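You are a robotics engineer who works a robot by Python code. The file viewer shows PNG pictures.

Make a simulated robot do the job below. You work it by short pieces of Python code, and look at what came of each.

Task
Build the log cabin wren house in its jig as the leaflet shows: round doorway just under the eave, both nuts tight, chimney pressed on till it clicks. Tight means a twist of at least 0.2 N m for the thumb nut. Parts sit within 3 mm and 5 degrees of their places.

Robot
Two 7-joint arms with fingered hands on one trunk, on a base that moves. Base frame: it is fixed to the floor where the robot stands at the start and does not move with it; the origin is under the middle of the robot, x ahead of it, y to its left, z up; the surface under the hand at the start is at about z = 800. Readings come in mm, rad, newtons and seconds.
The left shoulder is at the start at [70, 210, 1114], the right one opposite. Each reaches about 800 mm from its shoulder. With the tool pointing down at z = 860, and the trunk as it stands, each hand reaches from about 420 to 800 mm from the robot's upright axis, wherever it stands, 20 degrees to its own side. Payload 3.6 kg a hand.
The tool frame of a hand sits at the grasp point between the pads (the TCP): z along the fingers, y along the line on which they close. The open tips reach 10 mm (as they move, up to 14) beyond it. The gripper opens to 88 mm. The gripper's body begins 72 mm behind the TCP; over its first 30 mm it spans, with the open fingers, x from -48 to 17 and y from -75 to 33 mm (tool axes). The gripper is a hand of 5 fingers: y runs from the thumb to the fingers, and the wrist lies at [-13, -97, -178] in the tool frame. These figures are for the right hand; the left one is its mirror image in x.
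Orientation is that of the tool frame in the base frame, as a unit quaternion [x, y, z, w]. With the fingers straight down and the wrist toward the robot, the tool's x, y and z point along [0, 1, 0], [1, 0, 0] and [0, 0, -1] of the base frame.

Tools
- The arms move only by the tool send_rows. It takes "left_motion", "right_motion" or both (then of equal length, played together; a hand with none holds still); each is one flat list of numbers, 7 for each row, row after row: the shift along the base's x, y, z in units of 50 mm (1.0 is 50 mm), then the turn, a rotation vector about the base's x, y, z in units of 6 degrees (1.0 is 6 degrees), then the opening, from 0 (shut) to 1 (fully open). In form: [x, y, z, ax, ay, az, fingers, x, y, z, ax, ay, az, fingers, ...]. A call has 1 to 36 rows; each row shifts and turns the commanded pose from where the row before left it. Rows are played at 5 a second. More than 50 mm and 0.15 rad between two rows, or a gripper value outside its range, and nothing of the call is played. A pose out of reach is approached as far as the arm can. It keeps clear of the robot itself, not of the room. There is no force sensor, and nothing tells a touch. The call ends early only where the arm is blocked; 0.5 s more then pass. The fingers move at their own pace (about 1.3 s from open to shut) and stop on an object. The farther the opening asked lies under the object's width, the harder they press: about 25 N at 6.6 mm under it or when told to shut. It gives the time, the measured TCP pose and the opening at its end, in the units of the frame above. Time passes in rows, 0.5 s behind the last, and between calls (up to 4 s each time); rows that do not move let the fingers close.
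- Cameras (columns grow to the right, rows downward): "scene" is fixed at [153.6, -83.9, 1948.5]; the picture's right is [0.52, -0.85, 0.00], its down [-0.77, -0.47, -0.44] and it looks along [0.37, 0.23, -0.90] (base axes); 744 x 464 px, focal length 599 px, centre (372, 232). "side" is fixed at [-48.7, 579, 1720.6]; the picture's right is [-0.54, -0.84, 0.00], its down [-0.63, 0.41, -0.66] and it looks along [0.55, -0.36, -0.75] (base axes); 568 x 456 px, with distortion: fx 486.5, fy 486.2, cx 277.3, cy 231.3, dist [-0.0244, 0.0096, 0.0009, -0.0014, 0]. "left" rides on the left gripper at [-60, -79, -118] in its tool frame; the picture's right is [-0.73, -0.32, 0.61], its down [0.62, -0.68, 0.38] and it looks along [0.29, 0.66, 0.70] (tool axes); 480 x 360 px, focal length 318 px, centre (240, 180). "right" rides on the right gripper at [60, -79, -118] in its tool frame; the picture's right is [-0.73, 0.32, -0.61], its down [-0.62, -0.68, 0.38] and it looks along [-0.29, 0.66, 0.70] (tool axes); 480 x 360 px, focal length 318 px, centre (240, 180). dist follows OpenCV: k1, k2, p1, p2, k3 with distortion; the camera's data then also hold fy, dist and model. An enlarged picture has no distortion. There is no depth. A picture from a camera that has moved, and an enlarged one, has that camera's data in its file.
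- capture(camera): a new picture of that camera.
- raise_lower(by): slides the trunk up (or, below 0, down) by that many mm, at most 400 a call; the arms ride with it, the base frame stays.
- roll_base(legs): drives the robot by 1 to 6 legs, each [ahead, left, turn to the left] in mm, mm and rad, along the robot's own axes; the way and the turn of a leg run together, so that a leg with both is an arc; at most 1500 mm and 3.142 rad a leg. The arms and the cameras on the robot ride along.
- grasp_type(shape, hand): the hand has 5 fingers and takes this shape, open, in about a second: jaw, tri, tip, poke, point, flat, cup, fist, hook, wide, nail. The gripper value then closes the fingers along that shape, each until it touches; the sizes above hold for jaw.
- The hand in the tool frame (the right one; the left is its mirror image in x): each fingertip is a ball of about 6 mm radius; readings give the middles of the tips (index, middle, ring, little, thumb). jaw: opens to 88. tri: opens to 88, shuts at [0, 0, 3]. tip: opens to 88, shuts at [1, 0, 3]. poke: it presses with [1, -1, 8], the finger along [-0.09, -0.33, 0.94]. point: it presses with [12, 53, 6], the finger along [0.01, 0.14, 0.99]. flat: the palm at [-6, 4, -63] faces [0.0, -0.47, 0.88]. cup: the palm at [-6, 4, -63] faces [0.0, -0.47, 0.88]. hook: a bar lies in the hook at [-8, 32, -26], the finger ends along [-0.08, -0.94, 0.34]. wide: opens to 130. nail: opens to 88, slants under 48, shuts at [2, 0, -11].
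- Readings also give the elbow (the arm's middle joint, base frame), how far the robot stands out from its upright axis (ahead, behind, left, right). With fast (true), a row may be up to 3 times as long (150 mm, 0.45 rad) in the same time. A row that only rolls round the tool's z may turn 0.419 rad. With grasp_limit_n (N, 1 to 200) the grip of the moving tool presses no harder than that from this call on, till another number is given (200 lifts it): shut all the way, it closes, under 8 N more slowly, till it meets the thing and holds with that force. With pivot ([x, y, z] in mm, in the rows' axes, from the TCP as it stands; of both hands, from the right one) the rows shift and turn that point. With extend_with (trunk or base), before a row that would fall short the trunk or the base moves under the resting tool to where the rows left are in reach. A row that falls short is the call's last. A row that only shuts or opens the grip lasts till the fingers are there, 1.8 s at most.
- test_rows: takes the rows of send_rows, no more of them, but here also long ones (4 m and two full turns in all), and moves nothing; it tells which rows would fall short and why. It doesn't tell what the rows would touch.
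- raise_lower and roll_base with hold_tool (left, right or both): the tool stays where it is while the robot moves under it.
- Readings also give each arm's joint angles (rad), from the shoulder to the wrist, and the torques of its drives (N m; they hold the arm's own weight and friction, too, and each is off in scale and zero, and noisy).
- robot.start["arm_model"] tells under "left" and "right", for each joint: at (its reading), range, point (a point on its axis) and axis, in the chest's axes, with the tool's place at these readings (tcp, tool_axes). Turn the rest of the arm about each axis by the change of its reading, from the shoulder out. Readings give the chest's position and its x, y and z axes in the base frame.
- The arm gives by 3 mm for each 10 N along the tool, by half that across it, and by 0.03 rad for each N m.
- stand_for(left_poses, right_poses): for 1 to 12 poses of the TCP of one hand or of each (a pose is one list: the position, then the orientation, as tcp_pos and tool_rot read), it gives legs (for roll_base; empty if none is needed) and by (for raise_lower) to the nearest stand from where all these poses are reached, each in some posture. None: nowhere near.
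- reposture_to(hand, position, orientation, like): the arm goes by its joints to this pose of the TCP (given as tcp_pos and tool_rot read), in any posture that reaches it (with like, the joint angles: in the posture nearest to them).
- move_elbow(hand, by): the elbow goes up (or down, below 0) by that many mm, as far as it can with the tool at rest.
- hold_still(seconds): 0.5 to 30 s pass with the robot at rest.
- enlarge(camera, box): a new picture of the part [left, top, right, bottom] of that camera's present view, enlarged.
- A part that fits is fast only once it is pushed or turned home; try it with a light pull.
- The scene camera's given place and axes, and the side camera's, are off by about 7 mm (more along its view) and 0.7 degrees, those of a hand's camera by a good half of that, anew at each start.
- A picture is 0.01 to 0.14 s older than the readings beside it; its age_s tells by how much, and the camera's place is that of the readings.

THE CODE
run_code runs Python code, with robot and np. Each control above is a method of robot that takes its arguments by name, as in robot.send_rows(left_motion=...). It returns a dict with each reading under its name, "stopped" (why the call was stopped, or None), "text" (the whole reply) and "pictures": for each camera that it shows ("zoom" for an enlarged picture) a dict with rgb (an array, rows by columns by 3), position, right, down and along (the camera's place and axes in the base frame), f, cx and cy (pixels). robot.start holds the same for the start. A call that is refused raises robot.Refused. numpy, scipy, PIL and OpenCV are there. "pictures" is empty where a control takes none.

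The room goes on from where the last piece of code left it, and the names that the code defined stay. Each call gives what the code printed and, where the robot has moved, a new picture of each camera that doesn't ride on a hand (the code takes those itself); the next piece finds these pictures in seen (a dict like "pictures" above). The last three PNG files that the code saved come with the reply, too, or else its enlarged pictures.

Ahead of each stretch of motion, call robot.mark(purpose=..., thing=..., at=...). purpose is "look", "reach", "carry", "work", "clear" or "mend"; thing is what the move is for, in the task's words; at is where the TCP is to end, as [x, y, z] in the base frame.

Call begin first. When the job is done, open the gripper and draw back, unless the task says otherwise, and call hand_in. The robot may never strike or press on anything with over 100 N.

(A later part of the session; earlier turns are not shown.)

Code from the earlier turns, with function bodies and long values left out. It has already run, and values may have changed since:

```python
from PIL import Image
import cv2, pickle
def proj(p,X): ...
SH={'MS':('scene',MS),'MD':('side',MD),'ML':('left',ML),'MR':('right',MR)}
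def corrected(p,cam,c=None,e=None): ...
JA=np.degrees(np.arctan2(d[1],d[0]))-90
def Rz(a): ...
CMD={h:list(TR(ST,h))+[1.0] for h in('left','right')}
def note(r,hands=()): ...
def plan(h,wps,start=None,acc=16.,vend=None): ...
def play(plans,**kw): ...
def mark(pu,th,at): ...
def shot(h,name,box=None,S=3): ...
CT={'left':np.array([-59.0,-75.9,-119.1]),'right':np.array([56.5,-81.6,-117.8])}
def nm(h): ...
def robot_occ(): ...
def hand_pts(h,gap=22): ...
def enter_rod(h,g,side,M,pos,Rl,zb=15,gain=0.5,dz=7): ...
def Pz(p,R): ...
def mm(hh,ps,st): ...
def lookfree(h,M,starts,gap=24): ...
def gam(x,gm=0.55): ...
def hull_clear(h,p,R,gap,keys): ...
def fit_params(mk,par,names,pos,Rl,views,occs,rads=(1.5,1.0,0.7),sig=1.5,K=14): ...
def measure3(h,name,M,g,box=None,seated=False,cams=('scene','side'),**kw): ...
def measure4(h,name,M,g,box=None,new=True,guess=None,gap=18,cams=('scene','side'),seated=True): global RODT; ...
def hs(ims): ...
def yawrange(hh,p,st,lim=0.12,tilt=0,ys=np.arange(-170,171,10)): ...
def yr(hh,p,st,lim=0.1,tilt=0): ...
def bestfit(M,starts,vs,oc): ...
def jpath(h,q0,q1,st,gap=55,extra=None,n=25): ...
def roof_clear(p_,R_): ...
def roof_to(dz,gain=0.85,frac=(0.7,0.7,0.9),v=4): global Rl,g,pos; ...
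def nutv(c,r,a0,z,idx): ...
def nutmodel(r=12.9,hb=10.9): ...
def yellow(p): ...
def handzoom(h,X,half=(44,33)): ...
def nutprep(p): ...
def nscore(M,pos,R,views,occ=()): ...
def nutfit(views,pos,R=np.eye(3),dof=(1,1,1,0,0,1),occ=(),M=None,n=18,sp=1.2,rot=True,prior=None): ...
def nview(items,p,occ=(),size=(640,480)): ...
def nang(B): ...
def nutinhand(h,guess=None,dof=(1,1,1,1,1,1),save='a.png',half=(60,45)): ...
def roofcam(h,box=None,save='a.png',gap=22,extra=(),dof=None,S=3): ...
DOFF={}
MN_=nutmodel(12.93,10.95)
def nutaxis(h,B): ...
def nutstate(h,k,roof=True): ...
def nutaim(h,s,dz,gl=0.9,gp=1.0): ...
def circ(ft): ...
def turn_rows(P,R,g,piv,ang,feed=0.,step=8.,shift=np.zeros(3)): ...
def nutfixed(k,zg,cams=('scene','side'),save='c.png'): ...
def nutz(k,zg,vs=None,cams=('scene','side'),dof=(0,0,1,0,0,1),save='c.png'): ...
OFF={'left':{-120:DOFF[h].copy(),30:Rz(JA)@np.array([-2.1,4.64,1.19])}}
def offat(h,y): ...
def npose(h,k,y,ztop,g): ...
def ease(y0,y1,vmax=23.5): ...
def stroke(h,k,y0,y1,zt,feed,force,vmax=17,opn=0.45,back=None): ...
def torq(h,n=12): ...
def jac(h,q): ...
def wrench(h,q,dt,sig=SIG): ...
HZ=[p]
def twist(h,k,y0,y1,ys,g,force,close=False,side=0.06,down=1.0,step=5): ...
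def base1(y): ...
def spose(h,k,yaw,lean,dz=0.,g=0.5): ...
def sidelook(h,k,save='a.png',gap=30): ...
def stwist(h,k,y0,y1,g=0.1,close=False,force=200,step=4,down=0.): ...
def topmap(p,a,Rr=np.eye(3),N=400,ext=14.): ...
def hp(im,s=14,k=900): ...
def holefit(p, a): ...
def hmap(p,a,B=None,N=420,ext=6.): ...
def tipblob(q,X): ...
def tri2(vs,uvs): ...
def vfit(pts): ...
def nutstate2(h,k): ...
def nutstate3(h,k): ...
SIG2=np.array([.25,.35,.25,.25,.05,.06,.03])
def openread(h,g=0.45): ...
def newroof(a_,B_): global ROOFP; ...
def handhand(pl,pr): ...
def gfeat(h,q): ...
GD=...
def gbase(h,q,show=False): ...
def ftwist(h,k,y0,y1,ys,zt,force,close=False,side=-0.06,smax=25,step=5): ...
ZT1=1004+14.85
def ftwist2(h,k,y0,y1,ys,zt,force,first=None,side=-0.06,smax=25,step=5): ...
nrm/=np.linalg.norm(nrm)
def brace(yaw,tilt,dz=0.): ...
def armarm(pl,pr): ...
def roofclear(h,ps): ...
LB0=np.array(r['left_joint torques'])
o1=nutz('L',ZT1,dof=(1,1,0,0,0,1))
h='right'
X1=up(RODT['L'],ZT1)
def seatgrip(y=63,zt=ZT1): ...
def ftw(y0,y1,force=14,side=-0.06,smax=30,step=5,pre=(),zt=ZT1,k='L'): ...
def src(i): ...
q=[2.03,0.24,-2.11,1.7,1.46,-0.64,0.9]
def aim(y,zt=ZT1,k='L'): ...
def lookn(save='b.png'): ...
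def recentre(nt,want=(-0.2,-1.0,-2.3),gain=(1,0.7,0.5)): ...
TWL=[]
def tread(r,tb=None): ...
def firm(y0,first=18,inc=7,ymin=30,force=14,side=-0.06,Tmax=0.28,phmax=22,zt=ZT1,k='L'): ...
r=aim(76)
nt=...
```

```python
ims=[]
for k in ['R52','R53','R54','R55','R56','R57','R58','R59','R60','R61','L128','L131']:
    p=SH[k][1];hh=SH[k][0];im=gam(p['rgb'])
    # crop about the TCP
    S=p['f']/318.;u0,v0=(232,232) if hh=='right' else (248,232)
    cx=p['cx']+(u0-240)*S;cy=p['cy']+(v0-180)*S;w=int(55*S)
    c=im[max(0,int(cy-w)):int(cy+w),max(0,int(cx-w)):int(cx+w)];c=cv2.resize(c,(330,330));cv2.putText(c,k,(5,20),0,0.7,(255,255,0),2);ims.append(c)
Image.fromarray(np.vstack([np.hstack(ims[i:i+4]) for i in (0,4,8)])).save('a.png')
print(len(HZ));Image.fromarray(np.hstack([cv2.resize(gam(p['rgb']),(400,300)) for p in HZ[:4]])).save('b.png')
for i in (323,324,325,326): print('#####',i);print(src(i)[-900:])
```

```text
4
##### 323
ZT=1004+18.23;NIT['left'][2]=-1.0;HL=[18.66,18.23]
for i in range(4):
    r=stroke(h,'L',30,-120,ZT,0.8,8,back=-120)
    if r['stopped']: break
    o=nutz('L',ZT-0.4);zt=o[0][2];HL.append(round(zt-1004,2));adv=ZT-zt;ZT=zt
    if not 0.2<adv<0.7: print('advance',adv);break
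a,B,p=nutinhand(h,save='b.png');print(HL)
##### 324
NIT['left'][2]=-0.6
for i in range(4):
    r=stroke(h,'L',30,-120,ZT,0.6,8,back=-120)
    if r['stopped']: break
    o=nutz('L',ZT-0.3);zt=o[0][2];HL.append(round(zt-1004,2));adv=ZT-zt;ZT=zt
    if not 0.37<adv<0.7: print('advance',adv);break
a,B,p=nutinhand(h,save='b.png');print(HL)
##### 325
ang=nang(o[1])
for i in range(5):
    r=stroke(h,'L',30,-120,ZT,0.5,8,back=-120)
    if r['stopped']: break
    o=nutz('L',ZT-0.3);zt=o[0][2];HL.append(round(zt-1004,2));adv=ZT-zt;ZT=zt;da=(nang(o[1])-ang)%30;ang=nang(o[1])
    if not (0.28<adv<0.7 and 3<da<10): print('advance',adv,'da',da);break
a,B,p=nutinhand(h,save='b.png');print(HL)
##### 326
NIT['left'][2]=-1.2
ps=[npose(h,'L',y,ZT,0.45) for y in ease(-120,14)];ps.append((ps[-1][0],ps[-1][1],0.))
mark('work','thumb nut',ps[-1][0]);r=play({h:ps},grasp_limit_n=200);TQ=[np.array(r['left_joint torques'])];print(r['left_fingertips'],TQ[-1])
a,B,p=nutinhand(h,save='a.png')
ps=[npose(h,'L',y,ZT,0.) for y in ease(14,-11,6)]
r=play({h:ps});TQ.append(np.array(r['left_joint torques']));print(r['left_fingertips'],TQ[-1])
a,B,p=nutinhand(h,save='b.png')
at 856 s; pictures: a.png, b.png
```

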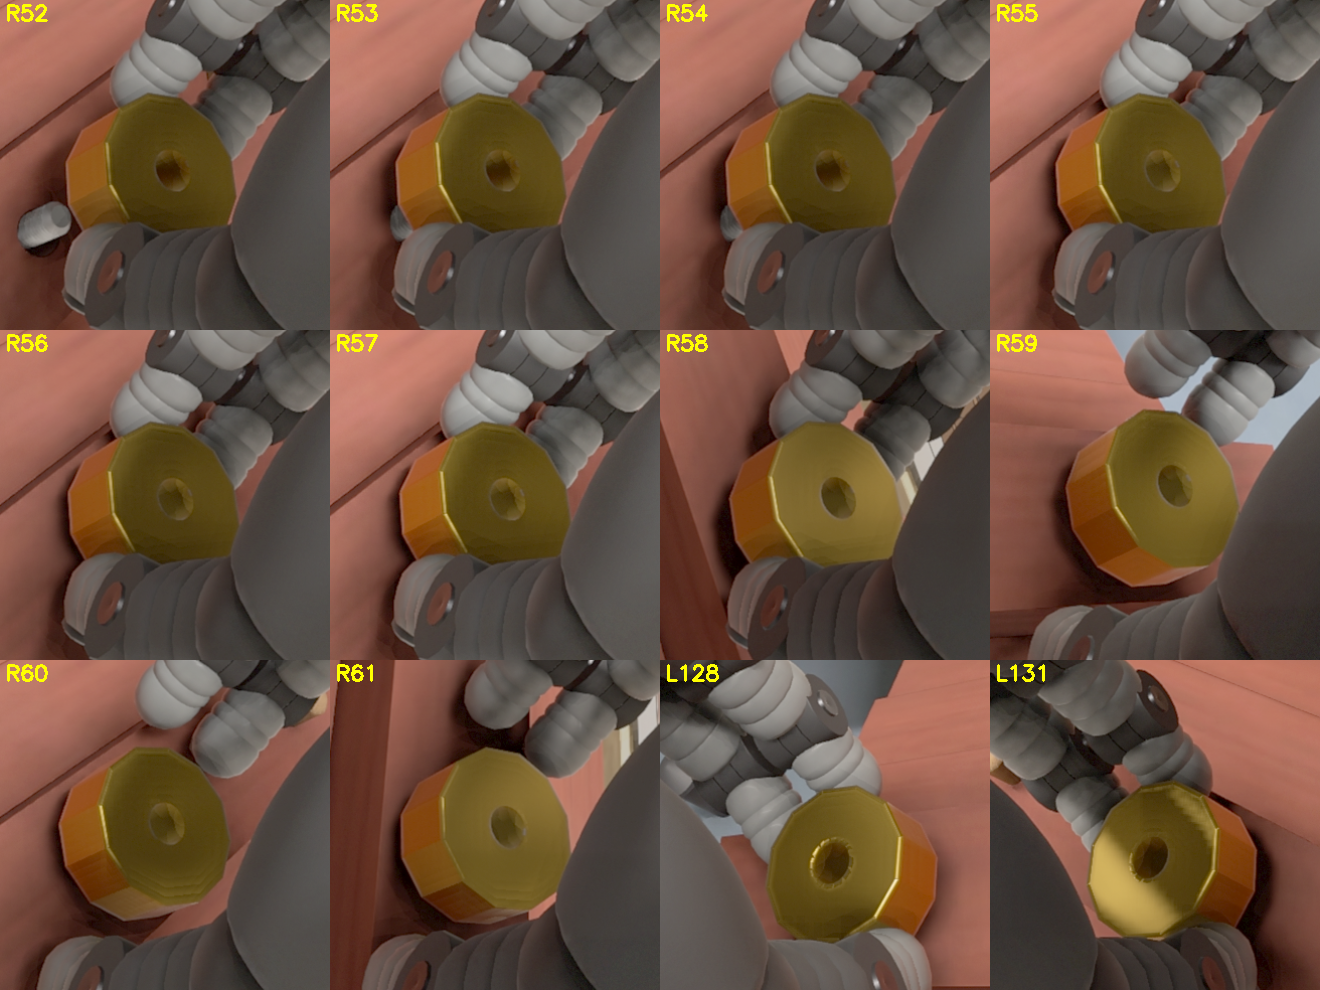

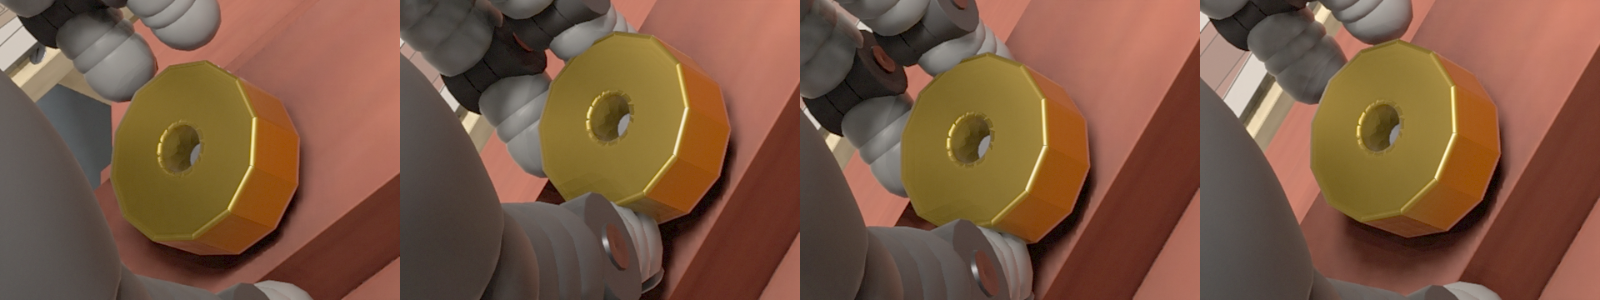

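```python
recentre(nt,want=(0.2,-0.9,-2.3),gain=(0.7,0.7,0.5))
r=aim(65);print(r['right_fingertips'],r['right_joint torques']);tf=np.array(r['right_joint torques'])
nt,an=lookn(save=None)
if np.abs(nt-np.array([-0.2,-1.0,-2.3])).max()<2.0:
    P,R,_=CMD[h];mark('work','thumb nut',P)
    r=play({h:[(P,R,0.235)]},grasp_limit_n=14);tread(r,tf)
    pz=handzoom(h,CMD[h][0]+CMD[h][1]@np.array([0,-1,2.]),(60,45));Image.fromarray(gam(pz['rgb'])).resize((960,720),Image.BICUBIC).save('b.png')
```

```text
shift [-0.01  0.05  0.2 ]
right t 856.7 tcpJ [   3.2   59.2 1019.7] err [2.4 1.9 2.4] rot [ 0.08 -0.14  0.41] gap 39.3 q [ 1.87  0.32 -1.95  1.57  1.85 -0.65  0.03] marg 0.61 elbowJ [-164. -285. 1267.] chest z 1187.6
[[8.3, 25.9, 3.5], [-6.9, 25.0, 2.7], [-21.5, -5.7, -46.8], [-30.6, -6.8, -51.8], [1.0, -26.1, 2.6]] [9.93, 0.47, 8.93, -3.14, 0.02, 0.57, -0.12]
roof seen off by [ 0.48 -5.57  0.78] rot [ 0.11  0.04 -0.58] {'n': [428], 'med': 0.079, 'scores': [313, 311, 311, 311]}
nut in tool: by roof [-0.62 -1.45 -2.46] direct [ 0.43 -0.56 -2.46] ang 1.3 [91, 91, 90, 90]
right t 864.5 tcpJ [   2.9   56.6 1020.5] err [ 2.1 -0.6  3.2] rot [ 0.19 -0.18  0.3 ] gap 18.7 q [ 1.87  0.32 -1.95  1.57  1.85 -0.65  0.03] marg 0.62 elbowJ [-165. -283. 1269.] chest z 1187.2
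   tips [[7.2, 13.9, 3.0], [-7.8, 14.3, 2.7], [-2.9, -12.9, 0.9]] c [-0.6  1.5] R 14.6 thumb 9 deg gap 18.7 F [ 6.6 -1.6  1.6] T -0.01 tau [ 8.79 -2.27  8.41  0.75  0.72  0.19 -0.03]
at 865 s; pictures: scene, side, b.png
```

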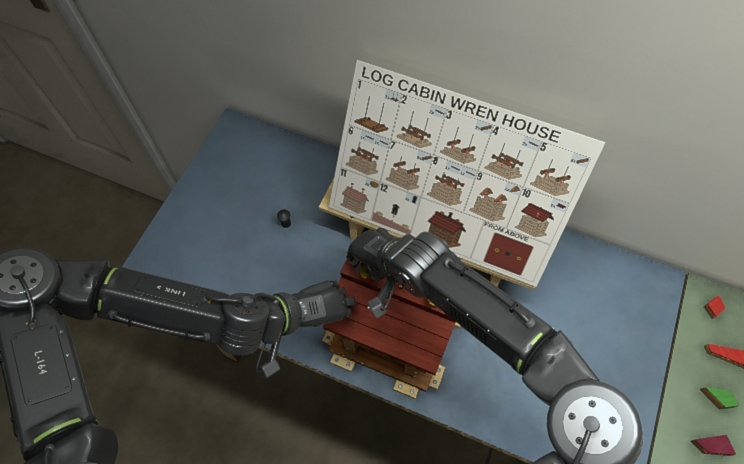

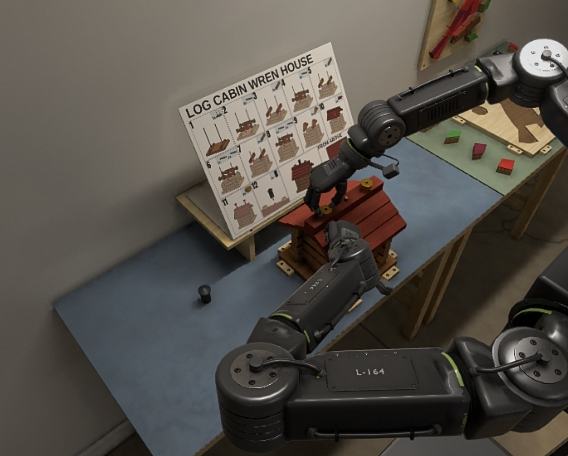

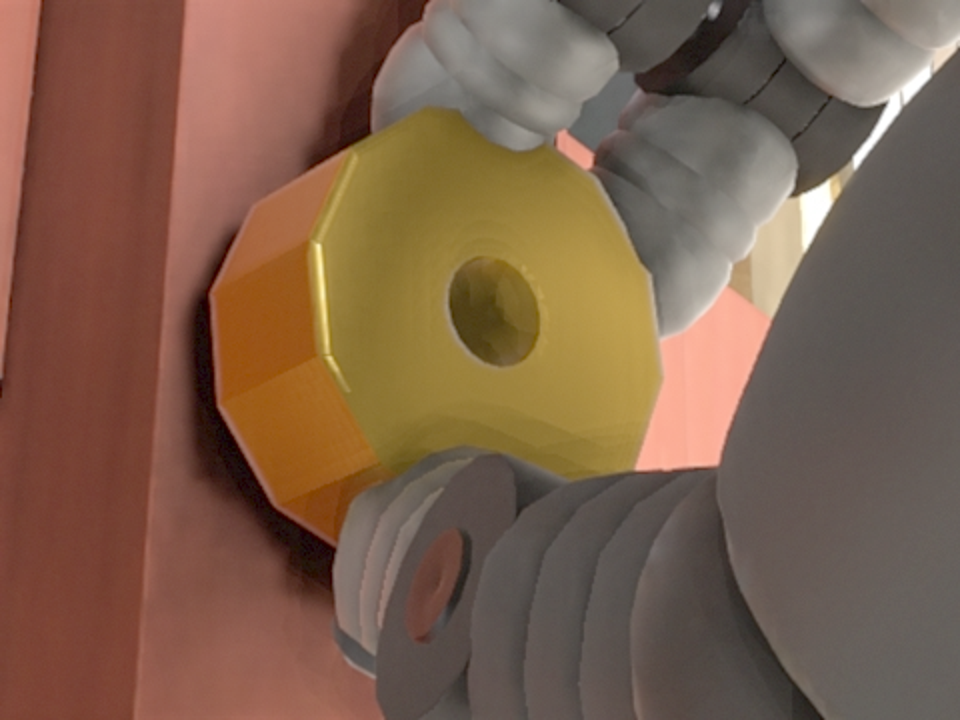

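```python
name=nm(h);shot(h,name,[160,160,320,300],S=6)
r=note(robot.hold_still(seconds=0.5));tread(r,tf)
P,R,_=CMD[h];mark('clear','thumb nut',P);r2=play({h:[(P,R,0.45)]},grasp_limit_n=14);tread(r,np.array(r2['right_joint torques']))
ims=[]
for k in ['R52','R58',name]:
    p=SH[k][1];im=gam(p['rgb']).copy();S=p['f']/318.
    if k==name:
        q=dict(corrected(p,h));q['position']=CMD[h][0]+CMD[h][1]@CT[h]
        for t_ in np.array(r['right_fingertips'])[[0,1,4]]:
            X=CMD[h][0]+CMD[h][1]@t_;uv=proj(q,X)[0];cv2.circle(im,(int(uv[0]),int(uv[1])),int(6*p['f']/np.linalg.norm(X-q['position'])),(0,255,0),1)
    cx=p['cx']+(232-240)*S;cy=p['cy']+(228-180)*S;w=int(60*S)
    ims.append(cv2.resize(im[max(0,int(cy-w)):int(cy+w),max(0,int(cx-w)):int(cx+w)],(520,520)))
Image.fromarray(np.hstack(ims)).save('a.png')
nt,an=lookn()
```

```text
tips [[6.9, 16.8, 3.5], [-6.9, 17.8, 4.1], [-1.7, -18.7, 3.1]] c [-1.3 -0. ] R 18.7 thumb 1 deg gap 20.1 F [ 2.3  0.3 -1.1] T 0.04 tau [10.41 -0.41  9.57 -1.81  0.24  0.76 -0.04]
right t 872.4 tcpJ [   1.5   57.2 1019.6] err [ 0.7 -0.   2.3] rot [ 0.11 -0.03  0.3 ] gap 37.3 q [ 1.87  0.32 -1.95  1.57  1.85 -0.65  0.03] marg 0.61 elbowJ [-164. -284. 1267.] chest z 1187.4
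   tips [[6.9, 16.8, 3.5], [-6.9, 17.8, 4.1], [-1.7, -18.7, 3.1]] c [-1.3 -0. ] R 18.7 thumb 1 deg gap 20.1 F [ 2.1 -0.1 -1.5] T 0.02 tau [10.41 -0.41  9.57 -1.81  0.24  0.76 -0.04]
roof seen off by [ 0.47 -5.77  0.95] rot [ 0.08  0.02 -0.6 ] {'n': [424], 'med': 0.075, 'scores': [308, 304, 304, 303]}
nut in tool: by roof [-0.7  -1.63 -2.61] direct [ 0.35 -0.63 -2.61] ang 2.2 [93, 93, 93, 92]
at 879 s; pictures: scene, side, a.png, b.png
```

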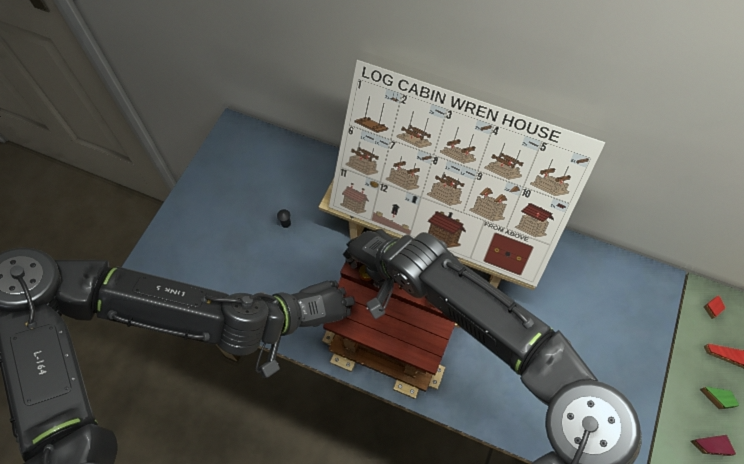

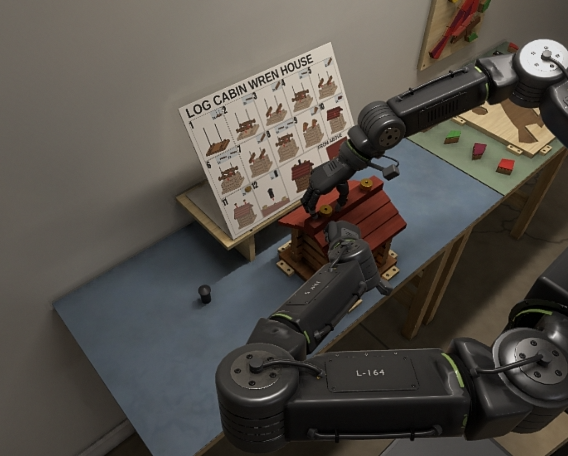

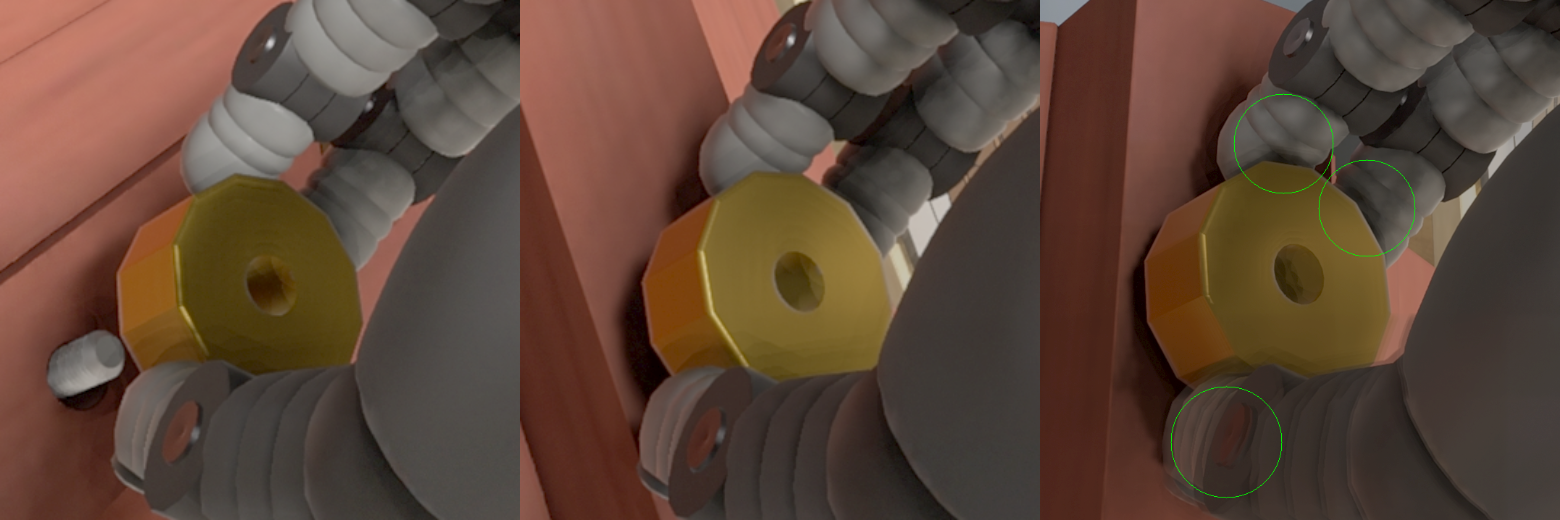

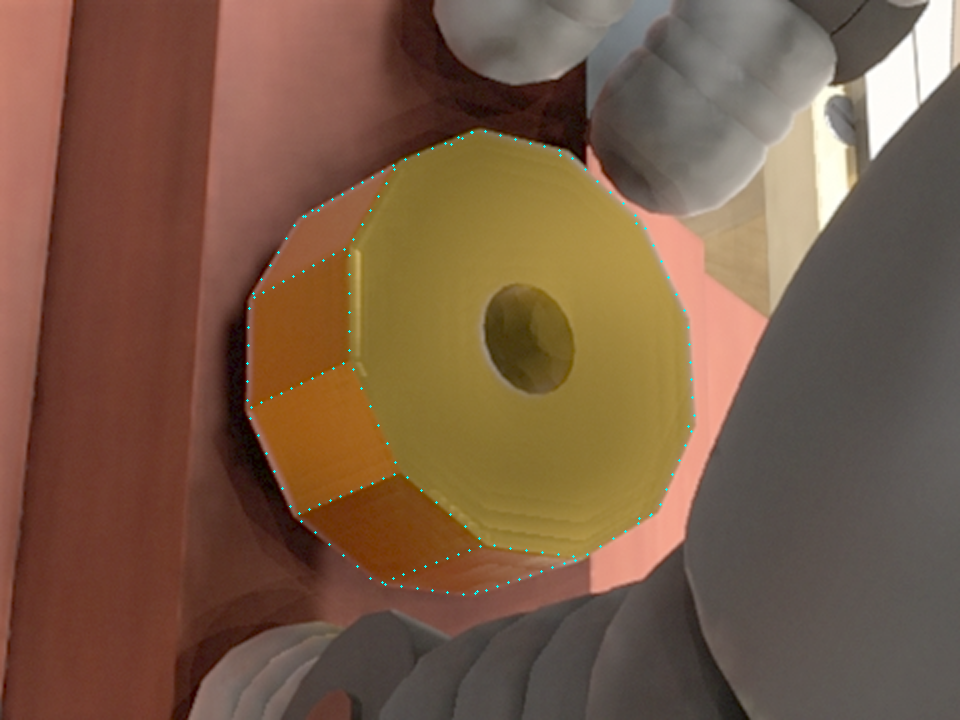

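```python
ims=[]
for k in ['L%d'%i for i in range(132,144)]:
    p=SH[k][1];hh=SH[k][0];im=gam(p['rgb'])
    S=p['f']/318.;u0,v0=(248,232)
    cx=p['cx']+(u0-240)*S;cy=p['cy']+(v0-180)*S;w=int(60*S)
    c=im[max(0,int(cy-w)):int(cy+w),max(0,int(cx-w)):int(cx+w)];c=cv2.resize(c,(350,350));cv2.putText(c,k,(5,20),0,0.7,(255,255,0),2);ims.append(c)
Image.fromarray(np.vstack([np.hstack(ims[i:i+4]) for i in (0,4,8)])).save('a.png')
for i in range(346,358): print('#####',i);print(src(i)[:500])
```

```text
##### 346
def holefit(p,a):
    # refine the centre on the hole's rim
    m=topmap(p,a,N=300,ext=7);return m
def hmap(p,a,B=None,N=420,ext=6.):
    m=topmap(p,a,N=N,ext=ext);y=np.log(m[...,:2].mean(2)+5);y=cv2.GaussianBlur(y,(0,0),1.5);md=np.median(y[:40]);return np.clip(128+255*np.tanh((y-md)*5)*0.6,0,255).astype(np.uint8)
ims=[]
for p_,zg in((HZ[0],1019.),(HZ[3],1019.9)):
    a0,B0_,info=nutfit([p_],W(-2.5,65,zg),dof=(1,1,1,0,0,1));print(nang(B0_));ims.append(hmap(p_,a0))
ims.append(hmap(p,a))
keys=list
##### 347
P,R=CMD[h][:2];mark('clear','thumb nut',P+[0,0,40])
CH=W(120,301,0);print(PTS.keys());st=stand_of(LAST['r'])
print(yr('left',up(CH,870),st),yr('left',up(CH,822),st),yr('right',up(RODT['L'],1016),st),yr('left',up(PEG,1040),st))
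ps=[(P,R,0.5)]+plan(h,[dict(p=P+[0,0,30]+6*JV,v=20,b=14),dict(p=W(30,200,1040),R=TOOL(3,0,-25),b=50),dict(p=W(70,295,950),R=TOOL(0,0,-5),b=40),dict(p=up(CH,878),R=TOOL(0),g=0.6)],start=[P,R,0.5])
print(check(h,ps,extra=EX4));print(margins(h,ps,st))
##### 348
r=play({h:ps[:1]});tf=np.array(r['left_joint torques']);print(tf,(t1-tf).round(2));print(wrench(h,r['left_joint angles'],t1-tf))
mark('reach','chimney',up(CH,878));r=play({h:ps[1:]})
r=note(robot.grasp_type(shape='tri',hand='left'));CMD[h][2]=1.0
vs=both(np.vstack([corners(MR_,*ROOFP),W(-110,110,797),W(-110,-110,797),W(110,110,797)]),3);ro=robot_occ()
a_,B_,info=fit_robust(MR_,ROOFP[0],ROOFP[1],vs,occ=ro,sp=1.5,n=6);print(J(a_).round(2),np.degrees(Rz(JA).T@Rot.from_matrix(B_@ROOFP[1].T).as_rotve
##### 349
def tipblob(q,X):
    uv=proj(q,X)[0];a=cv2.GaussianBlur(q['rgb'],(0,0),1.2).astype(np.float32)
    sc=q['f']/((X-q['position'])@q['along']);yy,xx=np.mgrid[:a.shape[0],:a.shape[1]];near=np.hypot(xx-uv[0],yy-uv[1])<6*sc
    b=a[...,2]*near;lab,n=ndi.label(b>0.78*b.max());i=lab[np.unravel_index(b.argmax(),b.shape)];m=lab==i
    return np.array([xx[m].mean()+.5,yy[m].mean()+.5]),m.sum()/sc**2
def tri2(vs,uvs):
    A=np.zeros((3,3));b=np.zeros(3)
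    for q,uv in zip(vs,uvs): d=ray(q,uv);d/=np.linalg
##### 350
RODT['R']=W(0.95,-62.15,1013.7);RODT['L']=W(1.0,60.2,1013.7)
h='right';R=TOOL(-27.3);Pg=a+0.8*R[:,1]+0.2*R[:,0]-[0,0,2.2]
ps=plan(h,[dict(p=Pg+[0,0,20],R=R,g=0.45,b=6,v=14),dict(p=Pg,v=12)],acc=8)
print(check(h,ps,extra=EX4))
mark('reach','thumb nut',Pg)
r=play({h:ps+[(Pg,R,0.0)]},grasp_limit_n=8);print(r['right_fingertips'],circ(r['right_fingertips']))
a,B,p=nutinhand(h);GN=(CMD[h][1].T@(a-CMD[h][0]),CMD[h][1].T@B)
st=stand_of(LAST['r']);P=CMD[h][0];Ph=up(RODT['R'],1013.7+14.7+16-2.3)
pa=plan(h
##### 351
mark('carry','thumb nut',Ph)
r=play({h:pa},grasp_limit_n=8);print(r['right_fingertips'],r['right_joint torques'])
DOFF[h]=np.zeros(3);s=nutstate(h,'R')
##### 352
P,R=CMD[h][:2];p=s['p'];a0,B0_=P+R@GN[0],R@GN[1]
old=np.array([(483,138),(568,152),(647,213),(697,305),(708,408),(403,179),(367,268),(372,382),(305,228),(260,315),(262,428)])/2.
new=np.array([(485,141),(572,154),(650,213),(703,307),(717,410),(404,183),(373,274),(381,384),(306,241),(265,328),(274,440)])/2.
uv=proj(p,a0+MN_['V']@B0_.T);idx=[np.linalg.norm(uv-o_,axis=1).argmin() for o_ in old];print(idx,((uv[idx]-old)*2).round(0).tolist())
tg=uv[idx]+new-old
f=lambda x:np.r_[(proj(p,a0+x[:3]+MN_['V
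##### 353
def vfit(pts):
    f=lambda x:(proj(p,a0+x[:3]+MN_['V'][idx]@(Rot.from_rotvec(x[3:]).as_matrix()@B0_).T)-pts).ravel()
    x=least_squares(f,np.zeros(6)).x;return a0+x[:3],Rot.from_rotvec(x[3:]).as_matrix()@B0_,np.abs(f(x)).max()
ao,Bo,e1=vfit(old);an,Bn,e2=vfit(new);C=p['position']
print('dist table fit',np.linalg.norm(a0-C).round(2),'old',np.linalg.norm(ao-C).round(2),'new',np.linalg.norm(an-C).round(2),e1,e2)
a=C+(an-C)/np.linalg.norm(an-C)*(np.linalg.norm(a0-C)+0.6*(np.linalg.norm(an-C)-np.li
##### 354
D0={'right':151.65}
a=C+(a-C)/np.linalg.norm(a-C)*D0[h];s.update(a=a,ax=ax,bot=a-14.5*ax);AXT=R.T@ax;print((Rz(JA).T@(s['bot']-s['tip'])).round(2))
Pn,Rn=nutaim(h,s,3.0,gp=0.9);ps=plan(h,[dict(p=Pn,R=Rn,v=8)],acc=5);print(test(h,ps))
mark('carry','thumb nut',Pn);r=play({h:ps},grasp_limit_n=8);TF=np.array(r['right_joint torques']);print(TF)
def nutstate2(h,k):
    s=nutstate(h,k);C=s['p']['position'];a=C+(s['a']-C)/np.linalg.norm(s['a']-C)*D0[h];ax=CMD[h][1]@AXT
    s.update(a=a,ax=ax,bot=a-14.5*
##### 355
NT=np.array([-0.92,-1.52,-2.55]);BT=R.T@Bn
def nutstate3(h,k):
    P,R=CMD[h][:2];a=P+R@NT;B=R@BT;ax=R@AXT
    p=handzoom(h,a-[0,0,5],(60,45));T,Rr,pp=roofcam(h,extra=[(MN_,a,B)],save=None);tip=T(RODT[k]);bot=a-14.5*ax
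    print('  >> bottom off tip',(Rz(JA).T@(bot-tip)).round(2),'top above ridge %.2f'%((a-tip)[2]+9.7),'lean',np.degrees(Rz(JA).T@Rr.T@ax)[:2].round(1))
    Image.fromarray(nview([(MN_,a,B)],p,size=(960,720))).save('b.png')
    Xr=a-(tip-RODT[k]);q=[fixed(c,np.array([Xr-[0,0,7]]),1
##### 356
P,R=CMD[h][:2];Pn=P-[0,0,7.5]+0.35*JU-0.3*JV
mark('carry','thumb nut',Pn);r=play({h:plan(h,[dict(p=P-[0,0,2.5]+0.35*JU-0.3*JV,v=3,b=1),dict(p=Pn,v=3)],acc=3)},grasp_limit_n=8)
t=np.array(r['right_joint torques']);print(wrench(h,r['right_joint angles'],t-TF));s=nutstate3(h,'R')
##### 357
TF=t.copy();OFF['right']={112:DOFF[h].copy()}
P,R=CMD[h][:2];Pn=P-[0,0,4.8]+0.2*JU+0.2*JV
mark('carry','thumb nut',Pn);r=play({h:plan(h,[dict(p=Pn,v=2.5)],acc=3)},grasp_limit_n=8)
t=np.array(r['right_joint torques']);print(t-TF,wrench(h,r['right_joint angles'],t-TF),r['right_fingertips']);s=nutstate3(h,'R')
at 879 s; pictures: a.png
```

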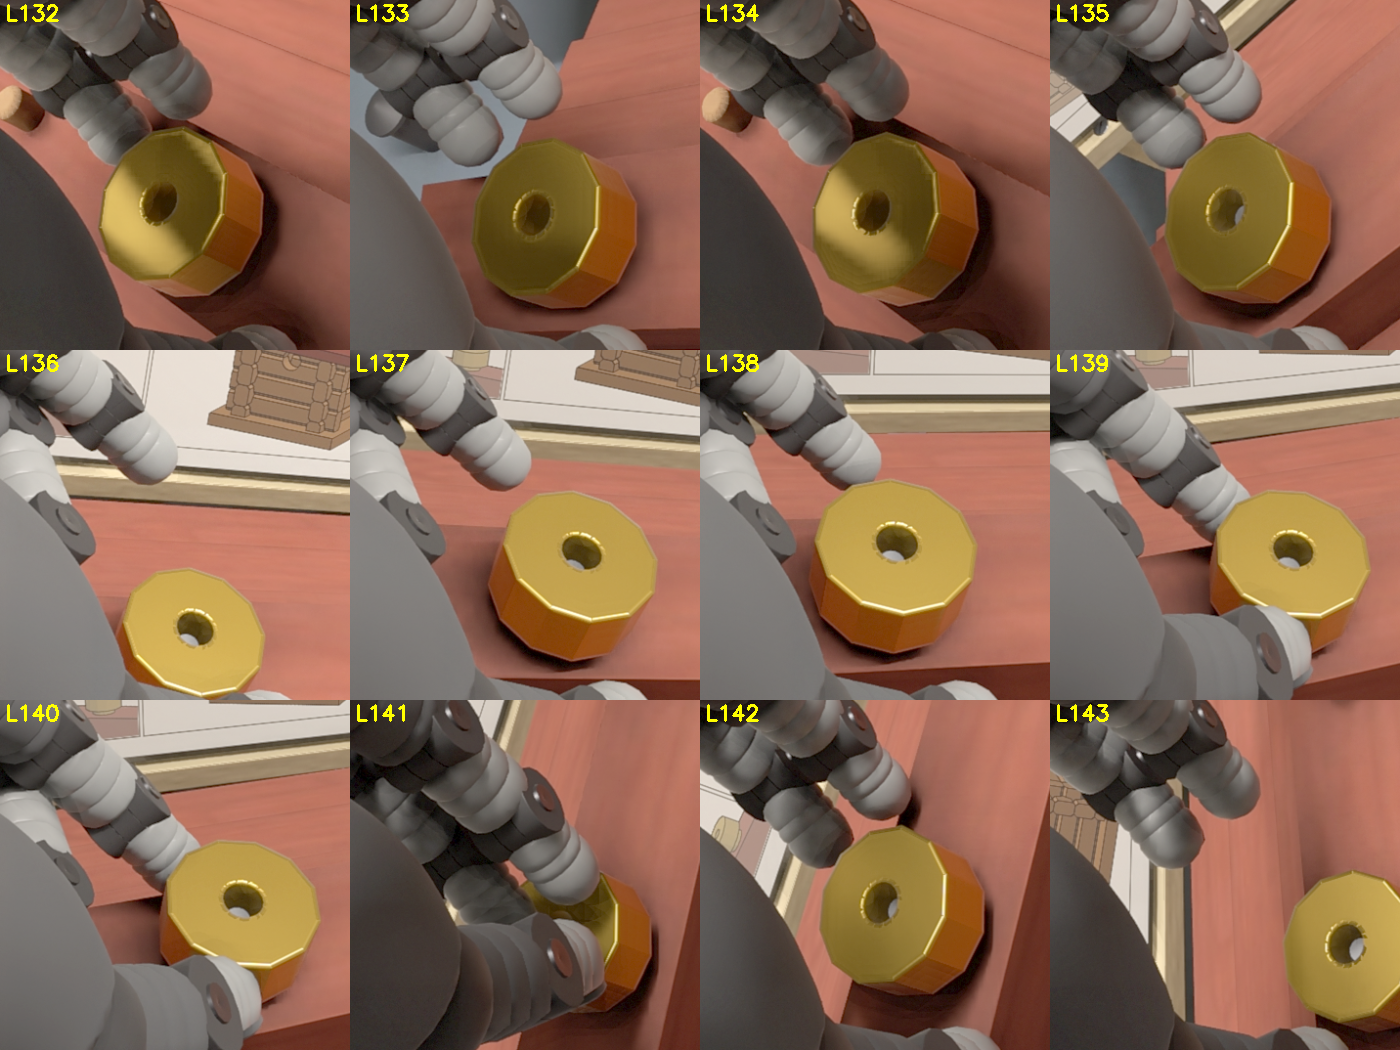

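```python
PB=[x for x in CMD['left']];P,R,g_=CMD['left'];Pl=P+14*nrm
mark('clear','wren house',Pl);r=play({'left':plan('left',[dict(p=Pl,v=5)],acc=4)},grasp_limit_n=8);print(r['left_fingertips'],r['left_joint torques'])
tf=np.array(r['right_joint torques'])
nt,an=lookn(save=None)
if np.abs(nt-np.array([-0.2,-1.0,-2.3])).max()<2.0:
    P,R,_=CMD[h];mark('work','thumb nut',P)
    r=play({h:[(P,R,0.235)]},grasp_limit_n=14);tread(r,tf)
    pz=handzoom(h,CMD[h][0]+CMD[h][1]@np.array([0,-1,2.]),(60,45));Image.fromarray(gam(pz['rgb'])).resize((960,720),Image.BICUBIC).save('b.png')
    for i in range(3): r=note(robot.hold_still(seconds=0.5));print(r['time_s'],end='');tread(r,tf)
```

```text
left t 881.5 tcpJ [-61.7  86.3 975.3] err [ 4.2 -1.1 -0.3] rot [ 0.28 -0.12  0.16] gap 1.0 q [ 1.6   1.01 -1.89  2.35  0.44 -0.72  0.76] marg 0.16 elbowJ [-269.  448. 1184.] chest z 1186.3
[[-6.9, 7.1, 2.5], [7.4, 6.6, 4.0], [20.4, -6.6, -45.9], [30.6, -6.9, -52.0], [0.1, -7.9, 3.0]] [10.92, 0.54, 7.75, 0.65, -0.28, 0.31, 0.03]
roof seen off by [-1.47 -5.35  1.66] rot [ 0.18  0.34 -0.62] {'n': [437], 'med': 0.084, 'scores': [327, 326, 326, 326]}
nut in tool: by roof [ 1.12 -2.04 -3.42] direct [ 2.28 -1.21 -3.42] ang 2.0 [81, 81, 81, 81]
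at 881 s; pictures: scene, side, 3719_zoom.png, 3720_zoom.png, 3722_zoom.png
```

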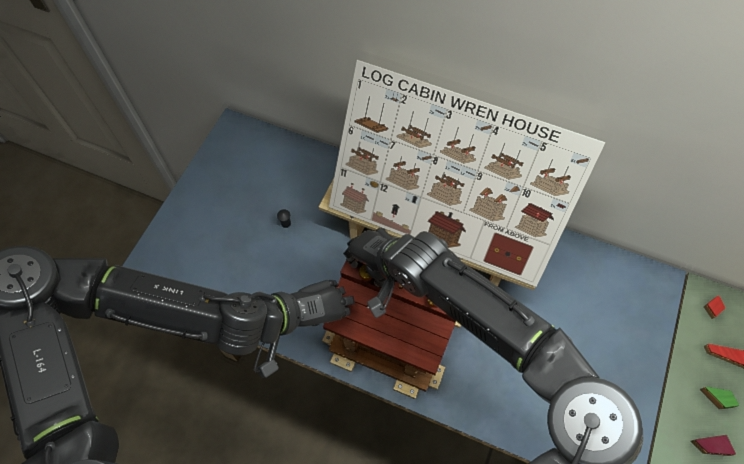

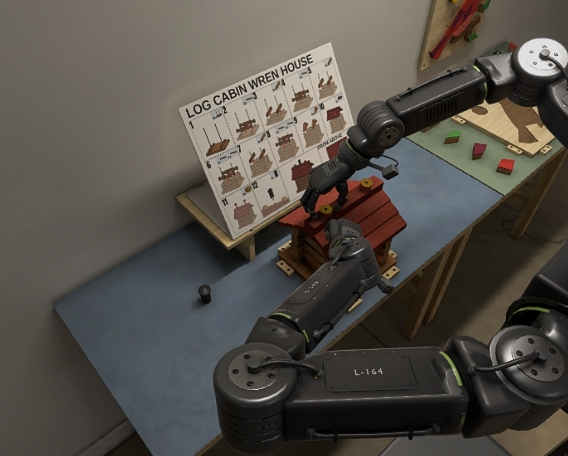

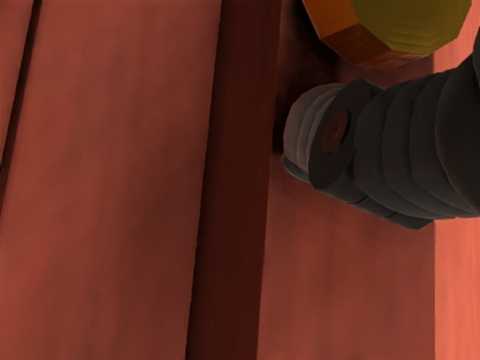

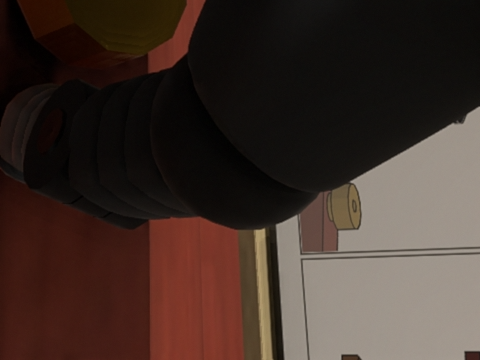

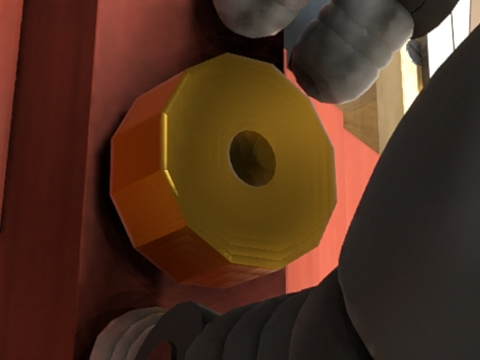

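```python
print(LB0,wrench('left',r['left_joint angles'],np.array(r['left_joint torques'])-LB0,SIG2)[0])
recentre(nt,want=(0.2,-0.8,-2.3),gain=(1,0.7,0.8))
P,R,_=npose(h,'L',65,ZT1,0.45);mark('work','thumb nut',P)
r=play({h:[(P,R,0.45),(P,R,0.45),(P,R,0.235)]},grasp_limit_n=14);tread(r,tf)
pz=handzoom(h,CMD[h][0]+CMD[h][1]@np.array([0,-1,2.]),(60,45));Image.fromarray(gam(pz['rgb'])).resize((960,720),Image.BICUBIC).save('b.png')
for i in range(3): r=note(robot.hold_still(seconds=0.5));print(r['time_s'],end='');tread(r,tf)
```

```text
[11.    0.39  7.56  0.58 -0.27  0.52 -0.04] [ 0.28 -0.78 -0.68  0.01  0.05 -0.14]
shift [-2.01  0.62  0.89]
right t 883.4 tcpJ [   0.9   57.7 1020. ] err [ 2.2 -0.2  1.8] rot [ 0.22 -0.07  0.3 ] gap 21.3 q [ 1.88  0.32 -1.96  1.59  1.84 -0.64  0.05] marg 0.61 elbowJ [-169. -286. 1269.] chest z 1186.3
   tips [[7.6, 16.3, 3.5], [-7.4, 16.3, 3.0], [-0.3, -17.6, 2.6]] c [0.1 0.2] R 17.8 thumb 1 deg gap 21.3 F [ 0.1  2.2 -0.9] T -0.06 tau [10.53 -1.01  9.66 -3.42  0.01  0.96 -0.1 ]
883.9   tips [[7.6, 16.3, 3.5], [-7.7, 15.6, 2.7], [-0.1, -17.6, 1.9]] c [0.7 0. ] R 17.7 thumb 3 deg gap 21.8 F [-0.1  2.2  0.8] T 0.02 tau [ 9.9  -0.6   8.8  -2.9  -0.07  0.86 -0.07]
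884.4   tips [[7.6, 16.3, 3.5], [-6.9, 15.8, 3.7], [-0.4, -17.6, 2.3]] c [ 0.9 -0. ] R 17.6 thumb 4 deg gap 21.4 F [-0.   2.5 -0.7] T -0.09 tau [10.44 -0.91  9.61 -3.39  0.01  1.01 -0.12]
884.9   tips [[7.6, 16.3, 3.5], [-6.9, 15.8, 3.7], [-0.2, -18.3, 1.9]] c [ 0.9 -0.4] R 18.0 thumb 4 deg gap 21.5 F [-0.4  2.6 -0. ] T -0.03 tau [10.3  -0.63  9.16 -3.33 -0.05  0.99 -0.09]
at 885 s; pictures: scene, side, b.png
```

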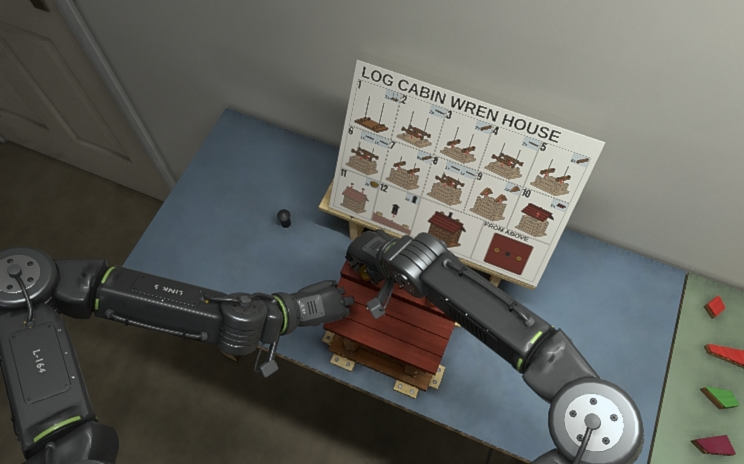

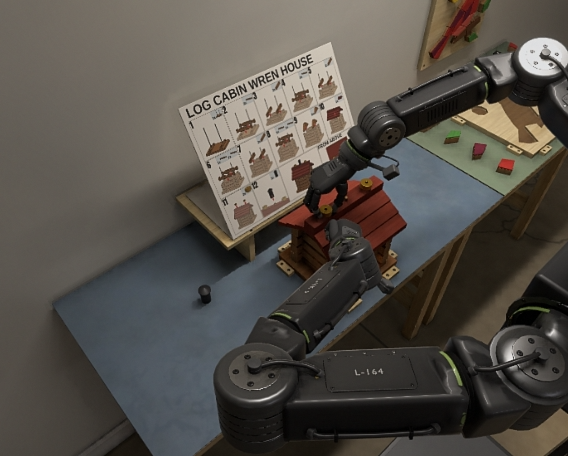

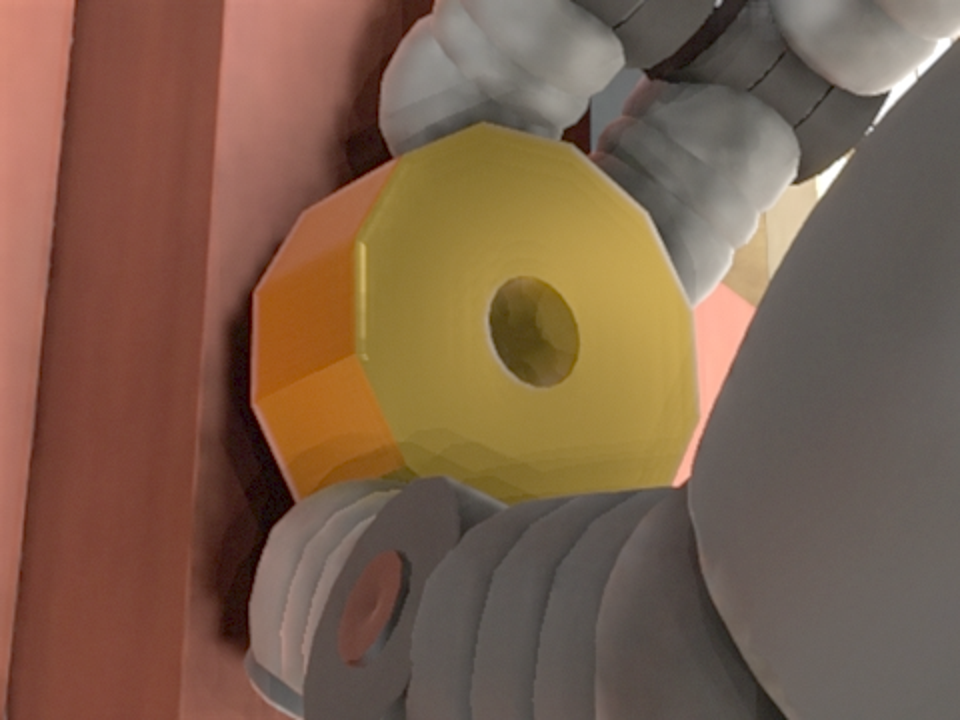

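```python
def firm2(y0,first=14,inc=6,ymin=32,force=14,side=-0.04,Tmax=0.28,phmax=24,zt=ZT1,k='L',g=0.12,down=1.0,shift=False):
    def pz_(y):
        P,R,_=npose(h,k,y,zt,g);return (P+side*(y0-y)*R[:,0]-[0,0,down*min(1,(y0-y)/10)],R,g)
    P,R,_=npose(h,k,y0,zt,0.45);mark('work','thumb nut',P);caps=[];rs=[]
    r=play({h:([(P,R,0.45)] if shift else [])+[(P,R,g)]},grasp_limit_n=force);T_,ph,Rr=tread(r);caps.append(robot.capture(camera=h)['pictures'][h]);y=y0;yn=y0-first;rs.append(r)
    while Rr>16.3:
        ps=[pz_(yy) for yy in ease(y,yn,6)];mark('work','thumb nut',ps[-1][0]);r=play({h:ps},grasp_limit_n=force);y=yn
        rs.append(r);T_,ph,Rr=tread(r);caps.append(robot.capture(camera=h)['pictures'][h])
        if r['stopped'] or T_>=Tmax or ph>=phmax or y-inc<ymin or np.array(r[h+'_fingertips'])[4,1]>-12: break
        yn=y-inc
    r2=play({h:[(CMD[h][0],CMD[h][1],0.45)]},grasp_limit_n=force);GD[h].append((r2[h+'_joint angles'],r2[h+'_joint torques']))
    print('paired:');tread(r,np.array(r2[h+'_joint torques']));TWL.append((y0,y,rs,r2,caps))
    ims=[cv2.resize(gam(c['rgb'])[175:295,170:300],(390,360),interpolation=cv2.INTER_CUBIC) for c in caps];ims+=[ims[0]*0]*(-len(ims)%3)
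    Image.fromarray(np.vstack([np.hstack(ims[i:i+3]) for i in range(0,len(ims),3)])).save('a.png');return y
ye=firm2(65)
nt,an=lookn()
```

```text
right t 885.8 tcpJ [   1.1   57.6 1020.2] err [ 2.4 -0.3  2. ] rot [ 0.22 -0.07  0.3 ] gap 19.8 q [ 1.88  0.32 -1.96  1.59  1.84 -0.64  0.05] marg 0.61 elbowJ [-169. -286. 1269.] chest z 1187.2
   tips [[8.8, 14.6, 3.4], [-7.5, 15.0, 2.9], [-0.7, -15.9, 1.8]] c [0.3 0.5] R 16.4 thumb 3 deg gap 19.8 F [ 0.6  3.  -0.9] T 0.02 tau [10.56 -0.65  9.74 -2.94  0.02  1.23 -0.04]
right t 887.1 tcpJ [   1.    57.8 1019.7] err [ 2.  -0.1  2.6] rot [-0.1   0.05  0.5 ] gap 19.4 q [ 2.03  0.25 -2.12  1.66  1.67 -0.54  0.53] marg 0.44 elbowJ [-180. -266. 1309.] chest z 1186.3
   tips [[8.8, 14.6, 3.4], [-7.5, 15.0, 2.9], [-1.1, -15.9, 1.9]] c [0.3 0.5] R 16.5 thumb 5 deg gap 19.4 F [0.2 1.8 2.1] T 0.07 tau [ 9.42 -0.4   6.85 -3.35 -0.23  0.61 -0.07]
right t 887.9 tcpJ [   0.9   58.  1019.6] err [1.8 0.2 2.5] rot [-0.1   0.31  0.62] gap 20.2 q [ 2.06  0.22 -2.15  1.69  1.56 -0.56  0.75] marg 0.42 elbowJ [-179. -261. 1318.] chest z 1187.4
   tips [[8.8, 14.6, 3.4], [-7.5, 15.0, 2.9], [-1.1, -15.9, 1.9]] c [0.3 0.5] R 16.5 thumb 5 deg gap 20.2 F [1.6 1.7 1.3] T 0.09 tau [ 9.35 -0.74  7.43 -3.34 -0.15  0.66 -0.02]
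right t 888.7 tcpJ [   1.1   57.8 1019.7] err [1.9 0.2 2.6] rot [-0.14  0.21  0.79] gap 20.1 q [ 2.04  0.23 -2.11  1.71  1.44 -0.64  0.94] marg 0.46 elbowJ [-178. -260. 1310.] chest z 1186.8
   tips [[7.0, 14.7, 2.7], [-8.4, 15.5, 1.4], [0.9, -15.6, 2.1]] c [-1.5  0.6] R 16.4 thumb -8 deg gap 20.1 F [1.2 2.1 1.7] T 0.03 tau [ 8.71  0.38  7.79 -3.34 -0.28  0.62 -0.04]
right t 889.7 tcpJ [   1.1   57.7 1019.7] err [1.8 0.2 2.5] rot [ 0.1  -0.06  0.57] gap 19.5 q [ 2.03  0.22 -2.1   1.73  1.35 -0.71  1.11] marg 0.47 elbowJ [-175. -261. 1309.] chest z 1187.2
   tips [[7.0, 14.7, 2.7], [-8.4, 15.5, 1.4], [0.9, -15.6, 2.1]] c [-1.5  0.6] R 16.4 thumb -8 deg gap 19.5 F [0.  1.8 1.8] T -0.02 tau [ 8.56  0.92  7.31 -3.85 -0.36  0.32 -0.11]
right t 892.1 tcpJ [  -0.5   58.  1017.7] err [0.2 0.6 0.5] rot [ 0.03 -0.16  0.57] gap 39.7 q [ 2.04  0.22 -2.09  1.74  1.35 -0.72  1.12] marg 0.47 elbowJ [-175. -263. 1313.] chest z 1187.8
paired:
   tips [[7.0, 14.7, 2.7], [-8.4, 15.5, 1.4], [0.9, -15.6, 2.1]] c [-1.5  0.6] R 16.4 thumb -8 deg gap 19.5 F [0.3 3.2 3.4] T -0.03 tau [ 8.56  0.92  7.31 -3.85 -0.36  0.32 -0.11]
roof seen off by [ 0.84 -5.39  1.26] rot [ 0.17  0.37 -0.48] {'n': [311], 'med': 0.036, 'scores': [241, 241, 241, 240]}
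nut in tool: by roof [-2.31  0.56 -3.14] direct [-1.1   0.79 -3.14] ang 1.4 [83, 83, 82, 82]
at 892 s; pictures: scene, side, a.png, b.png
```

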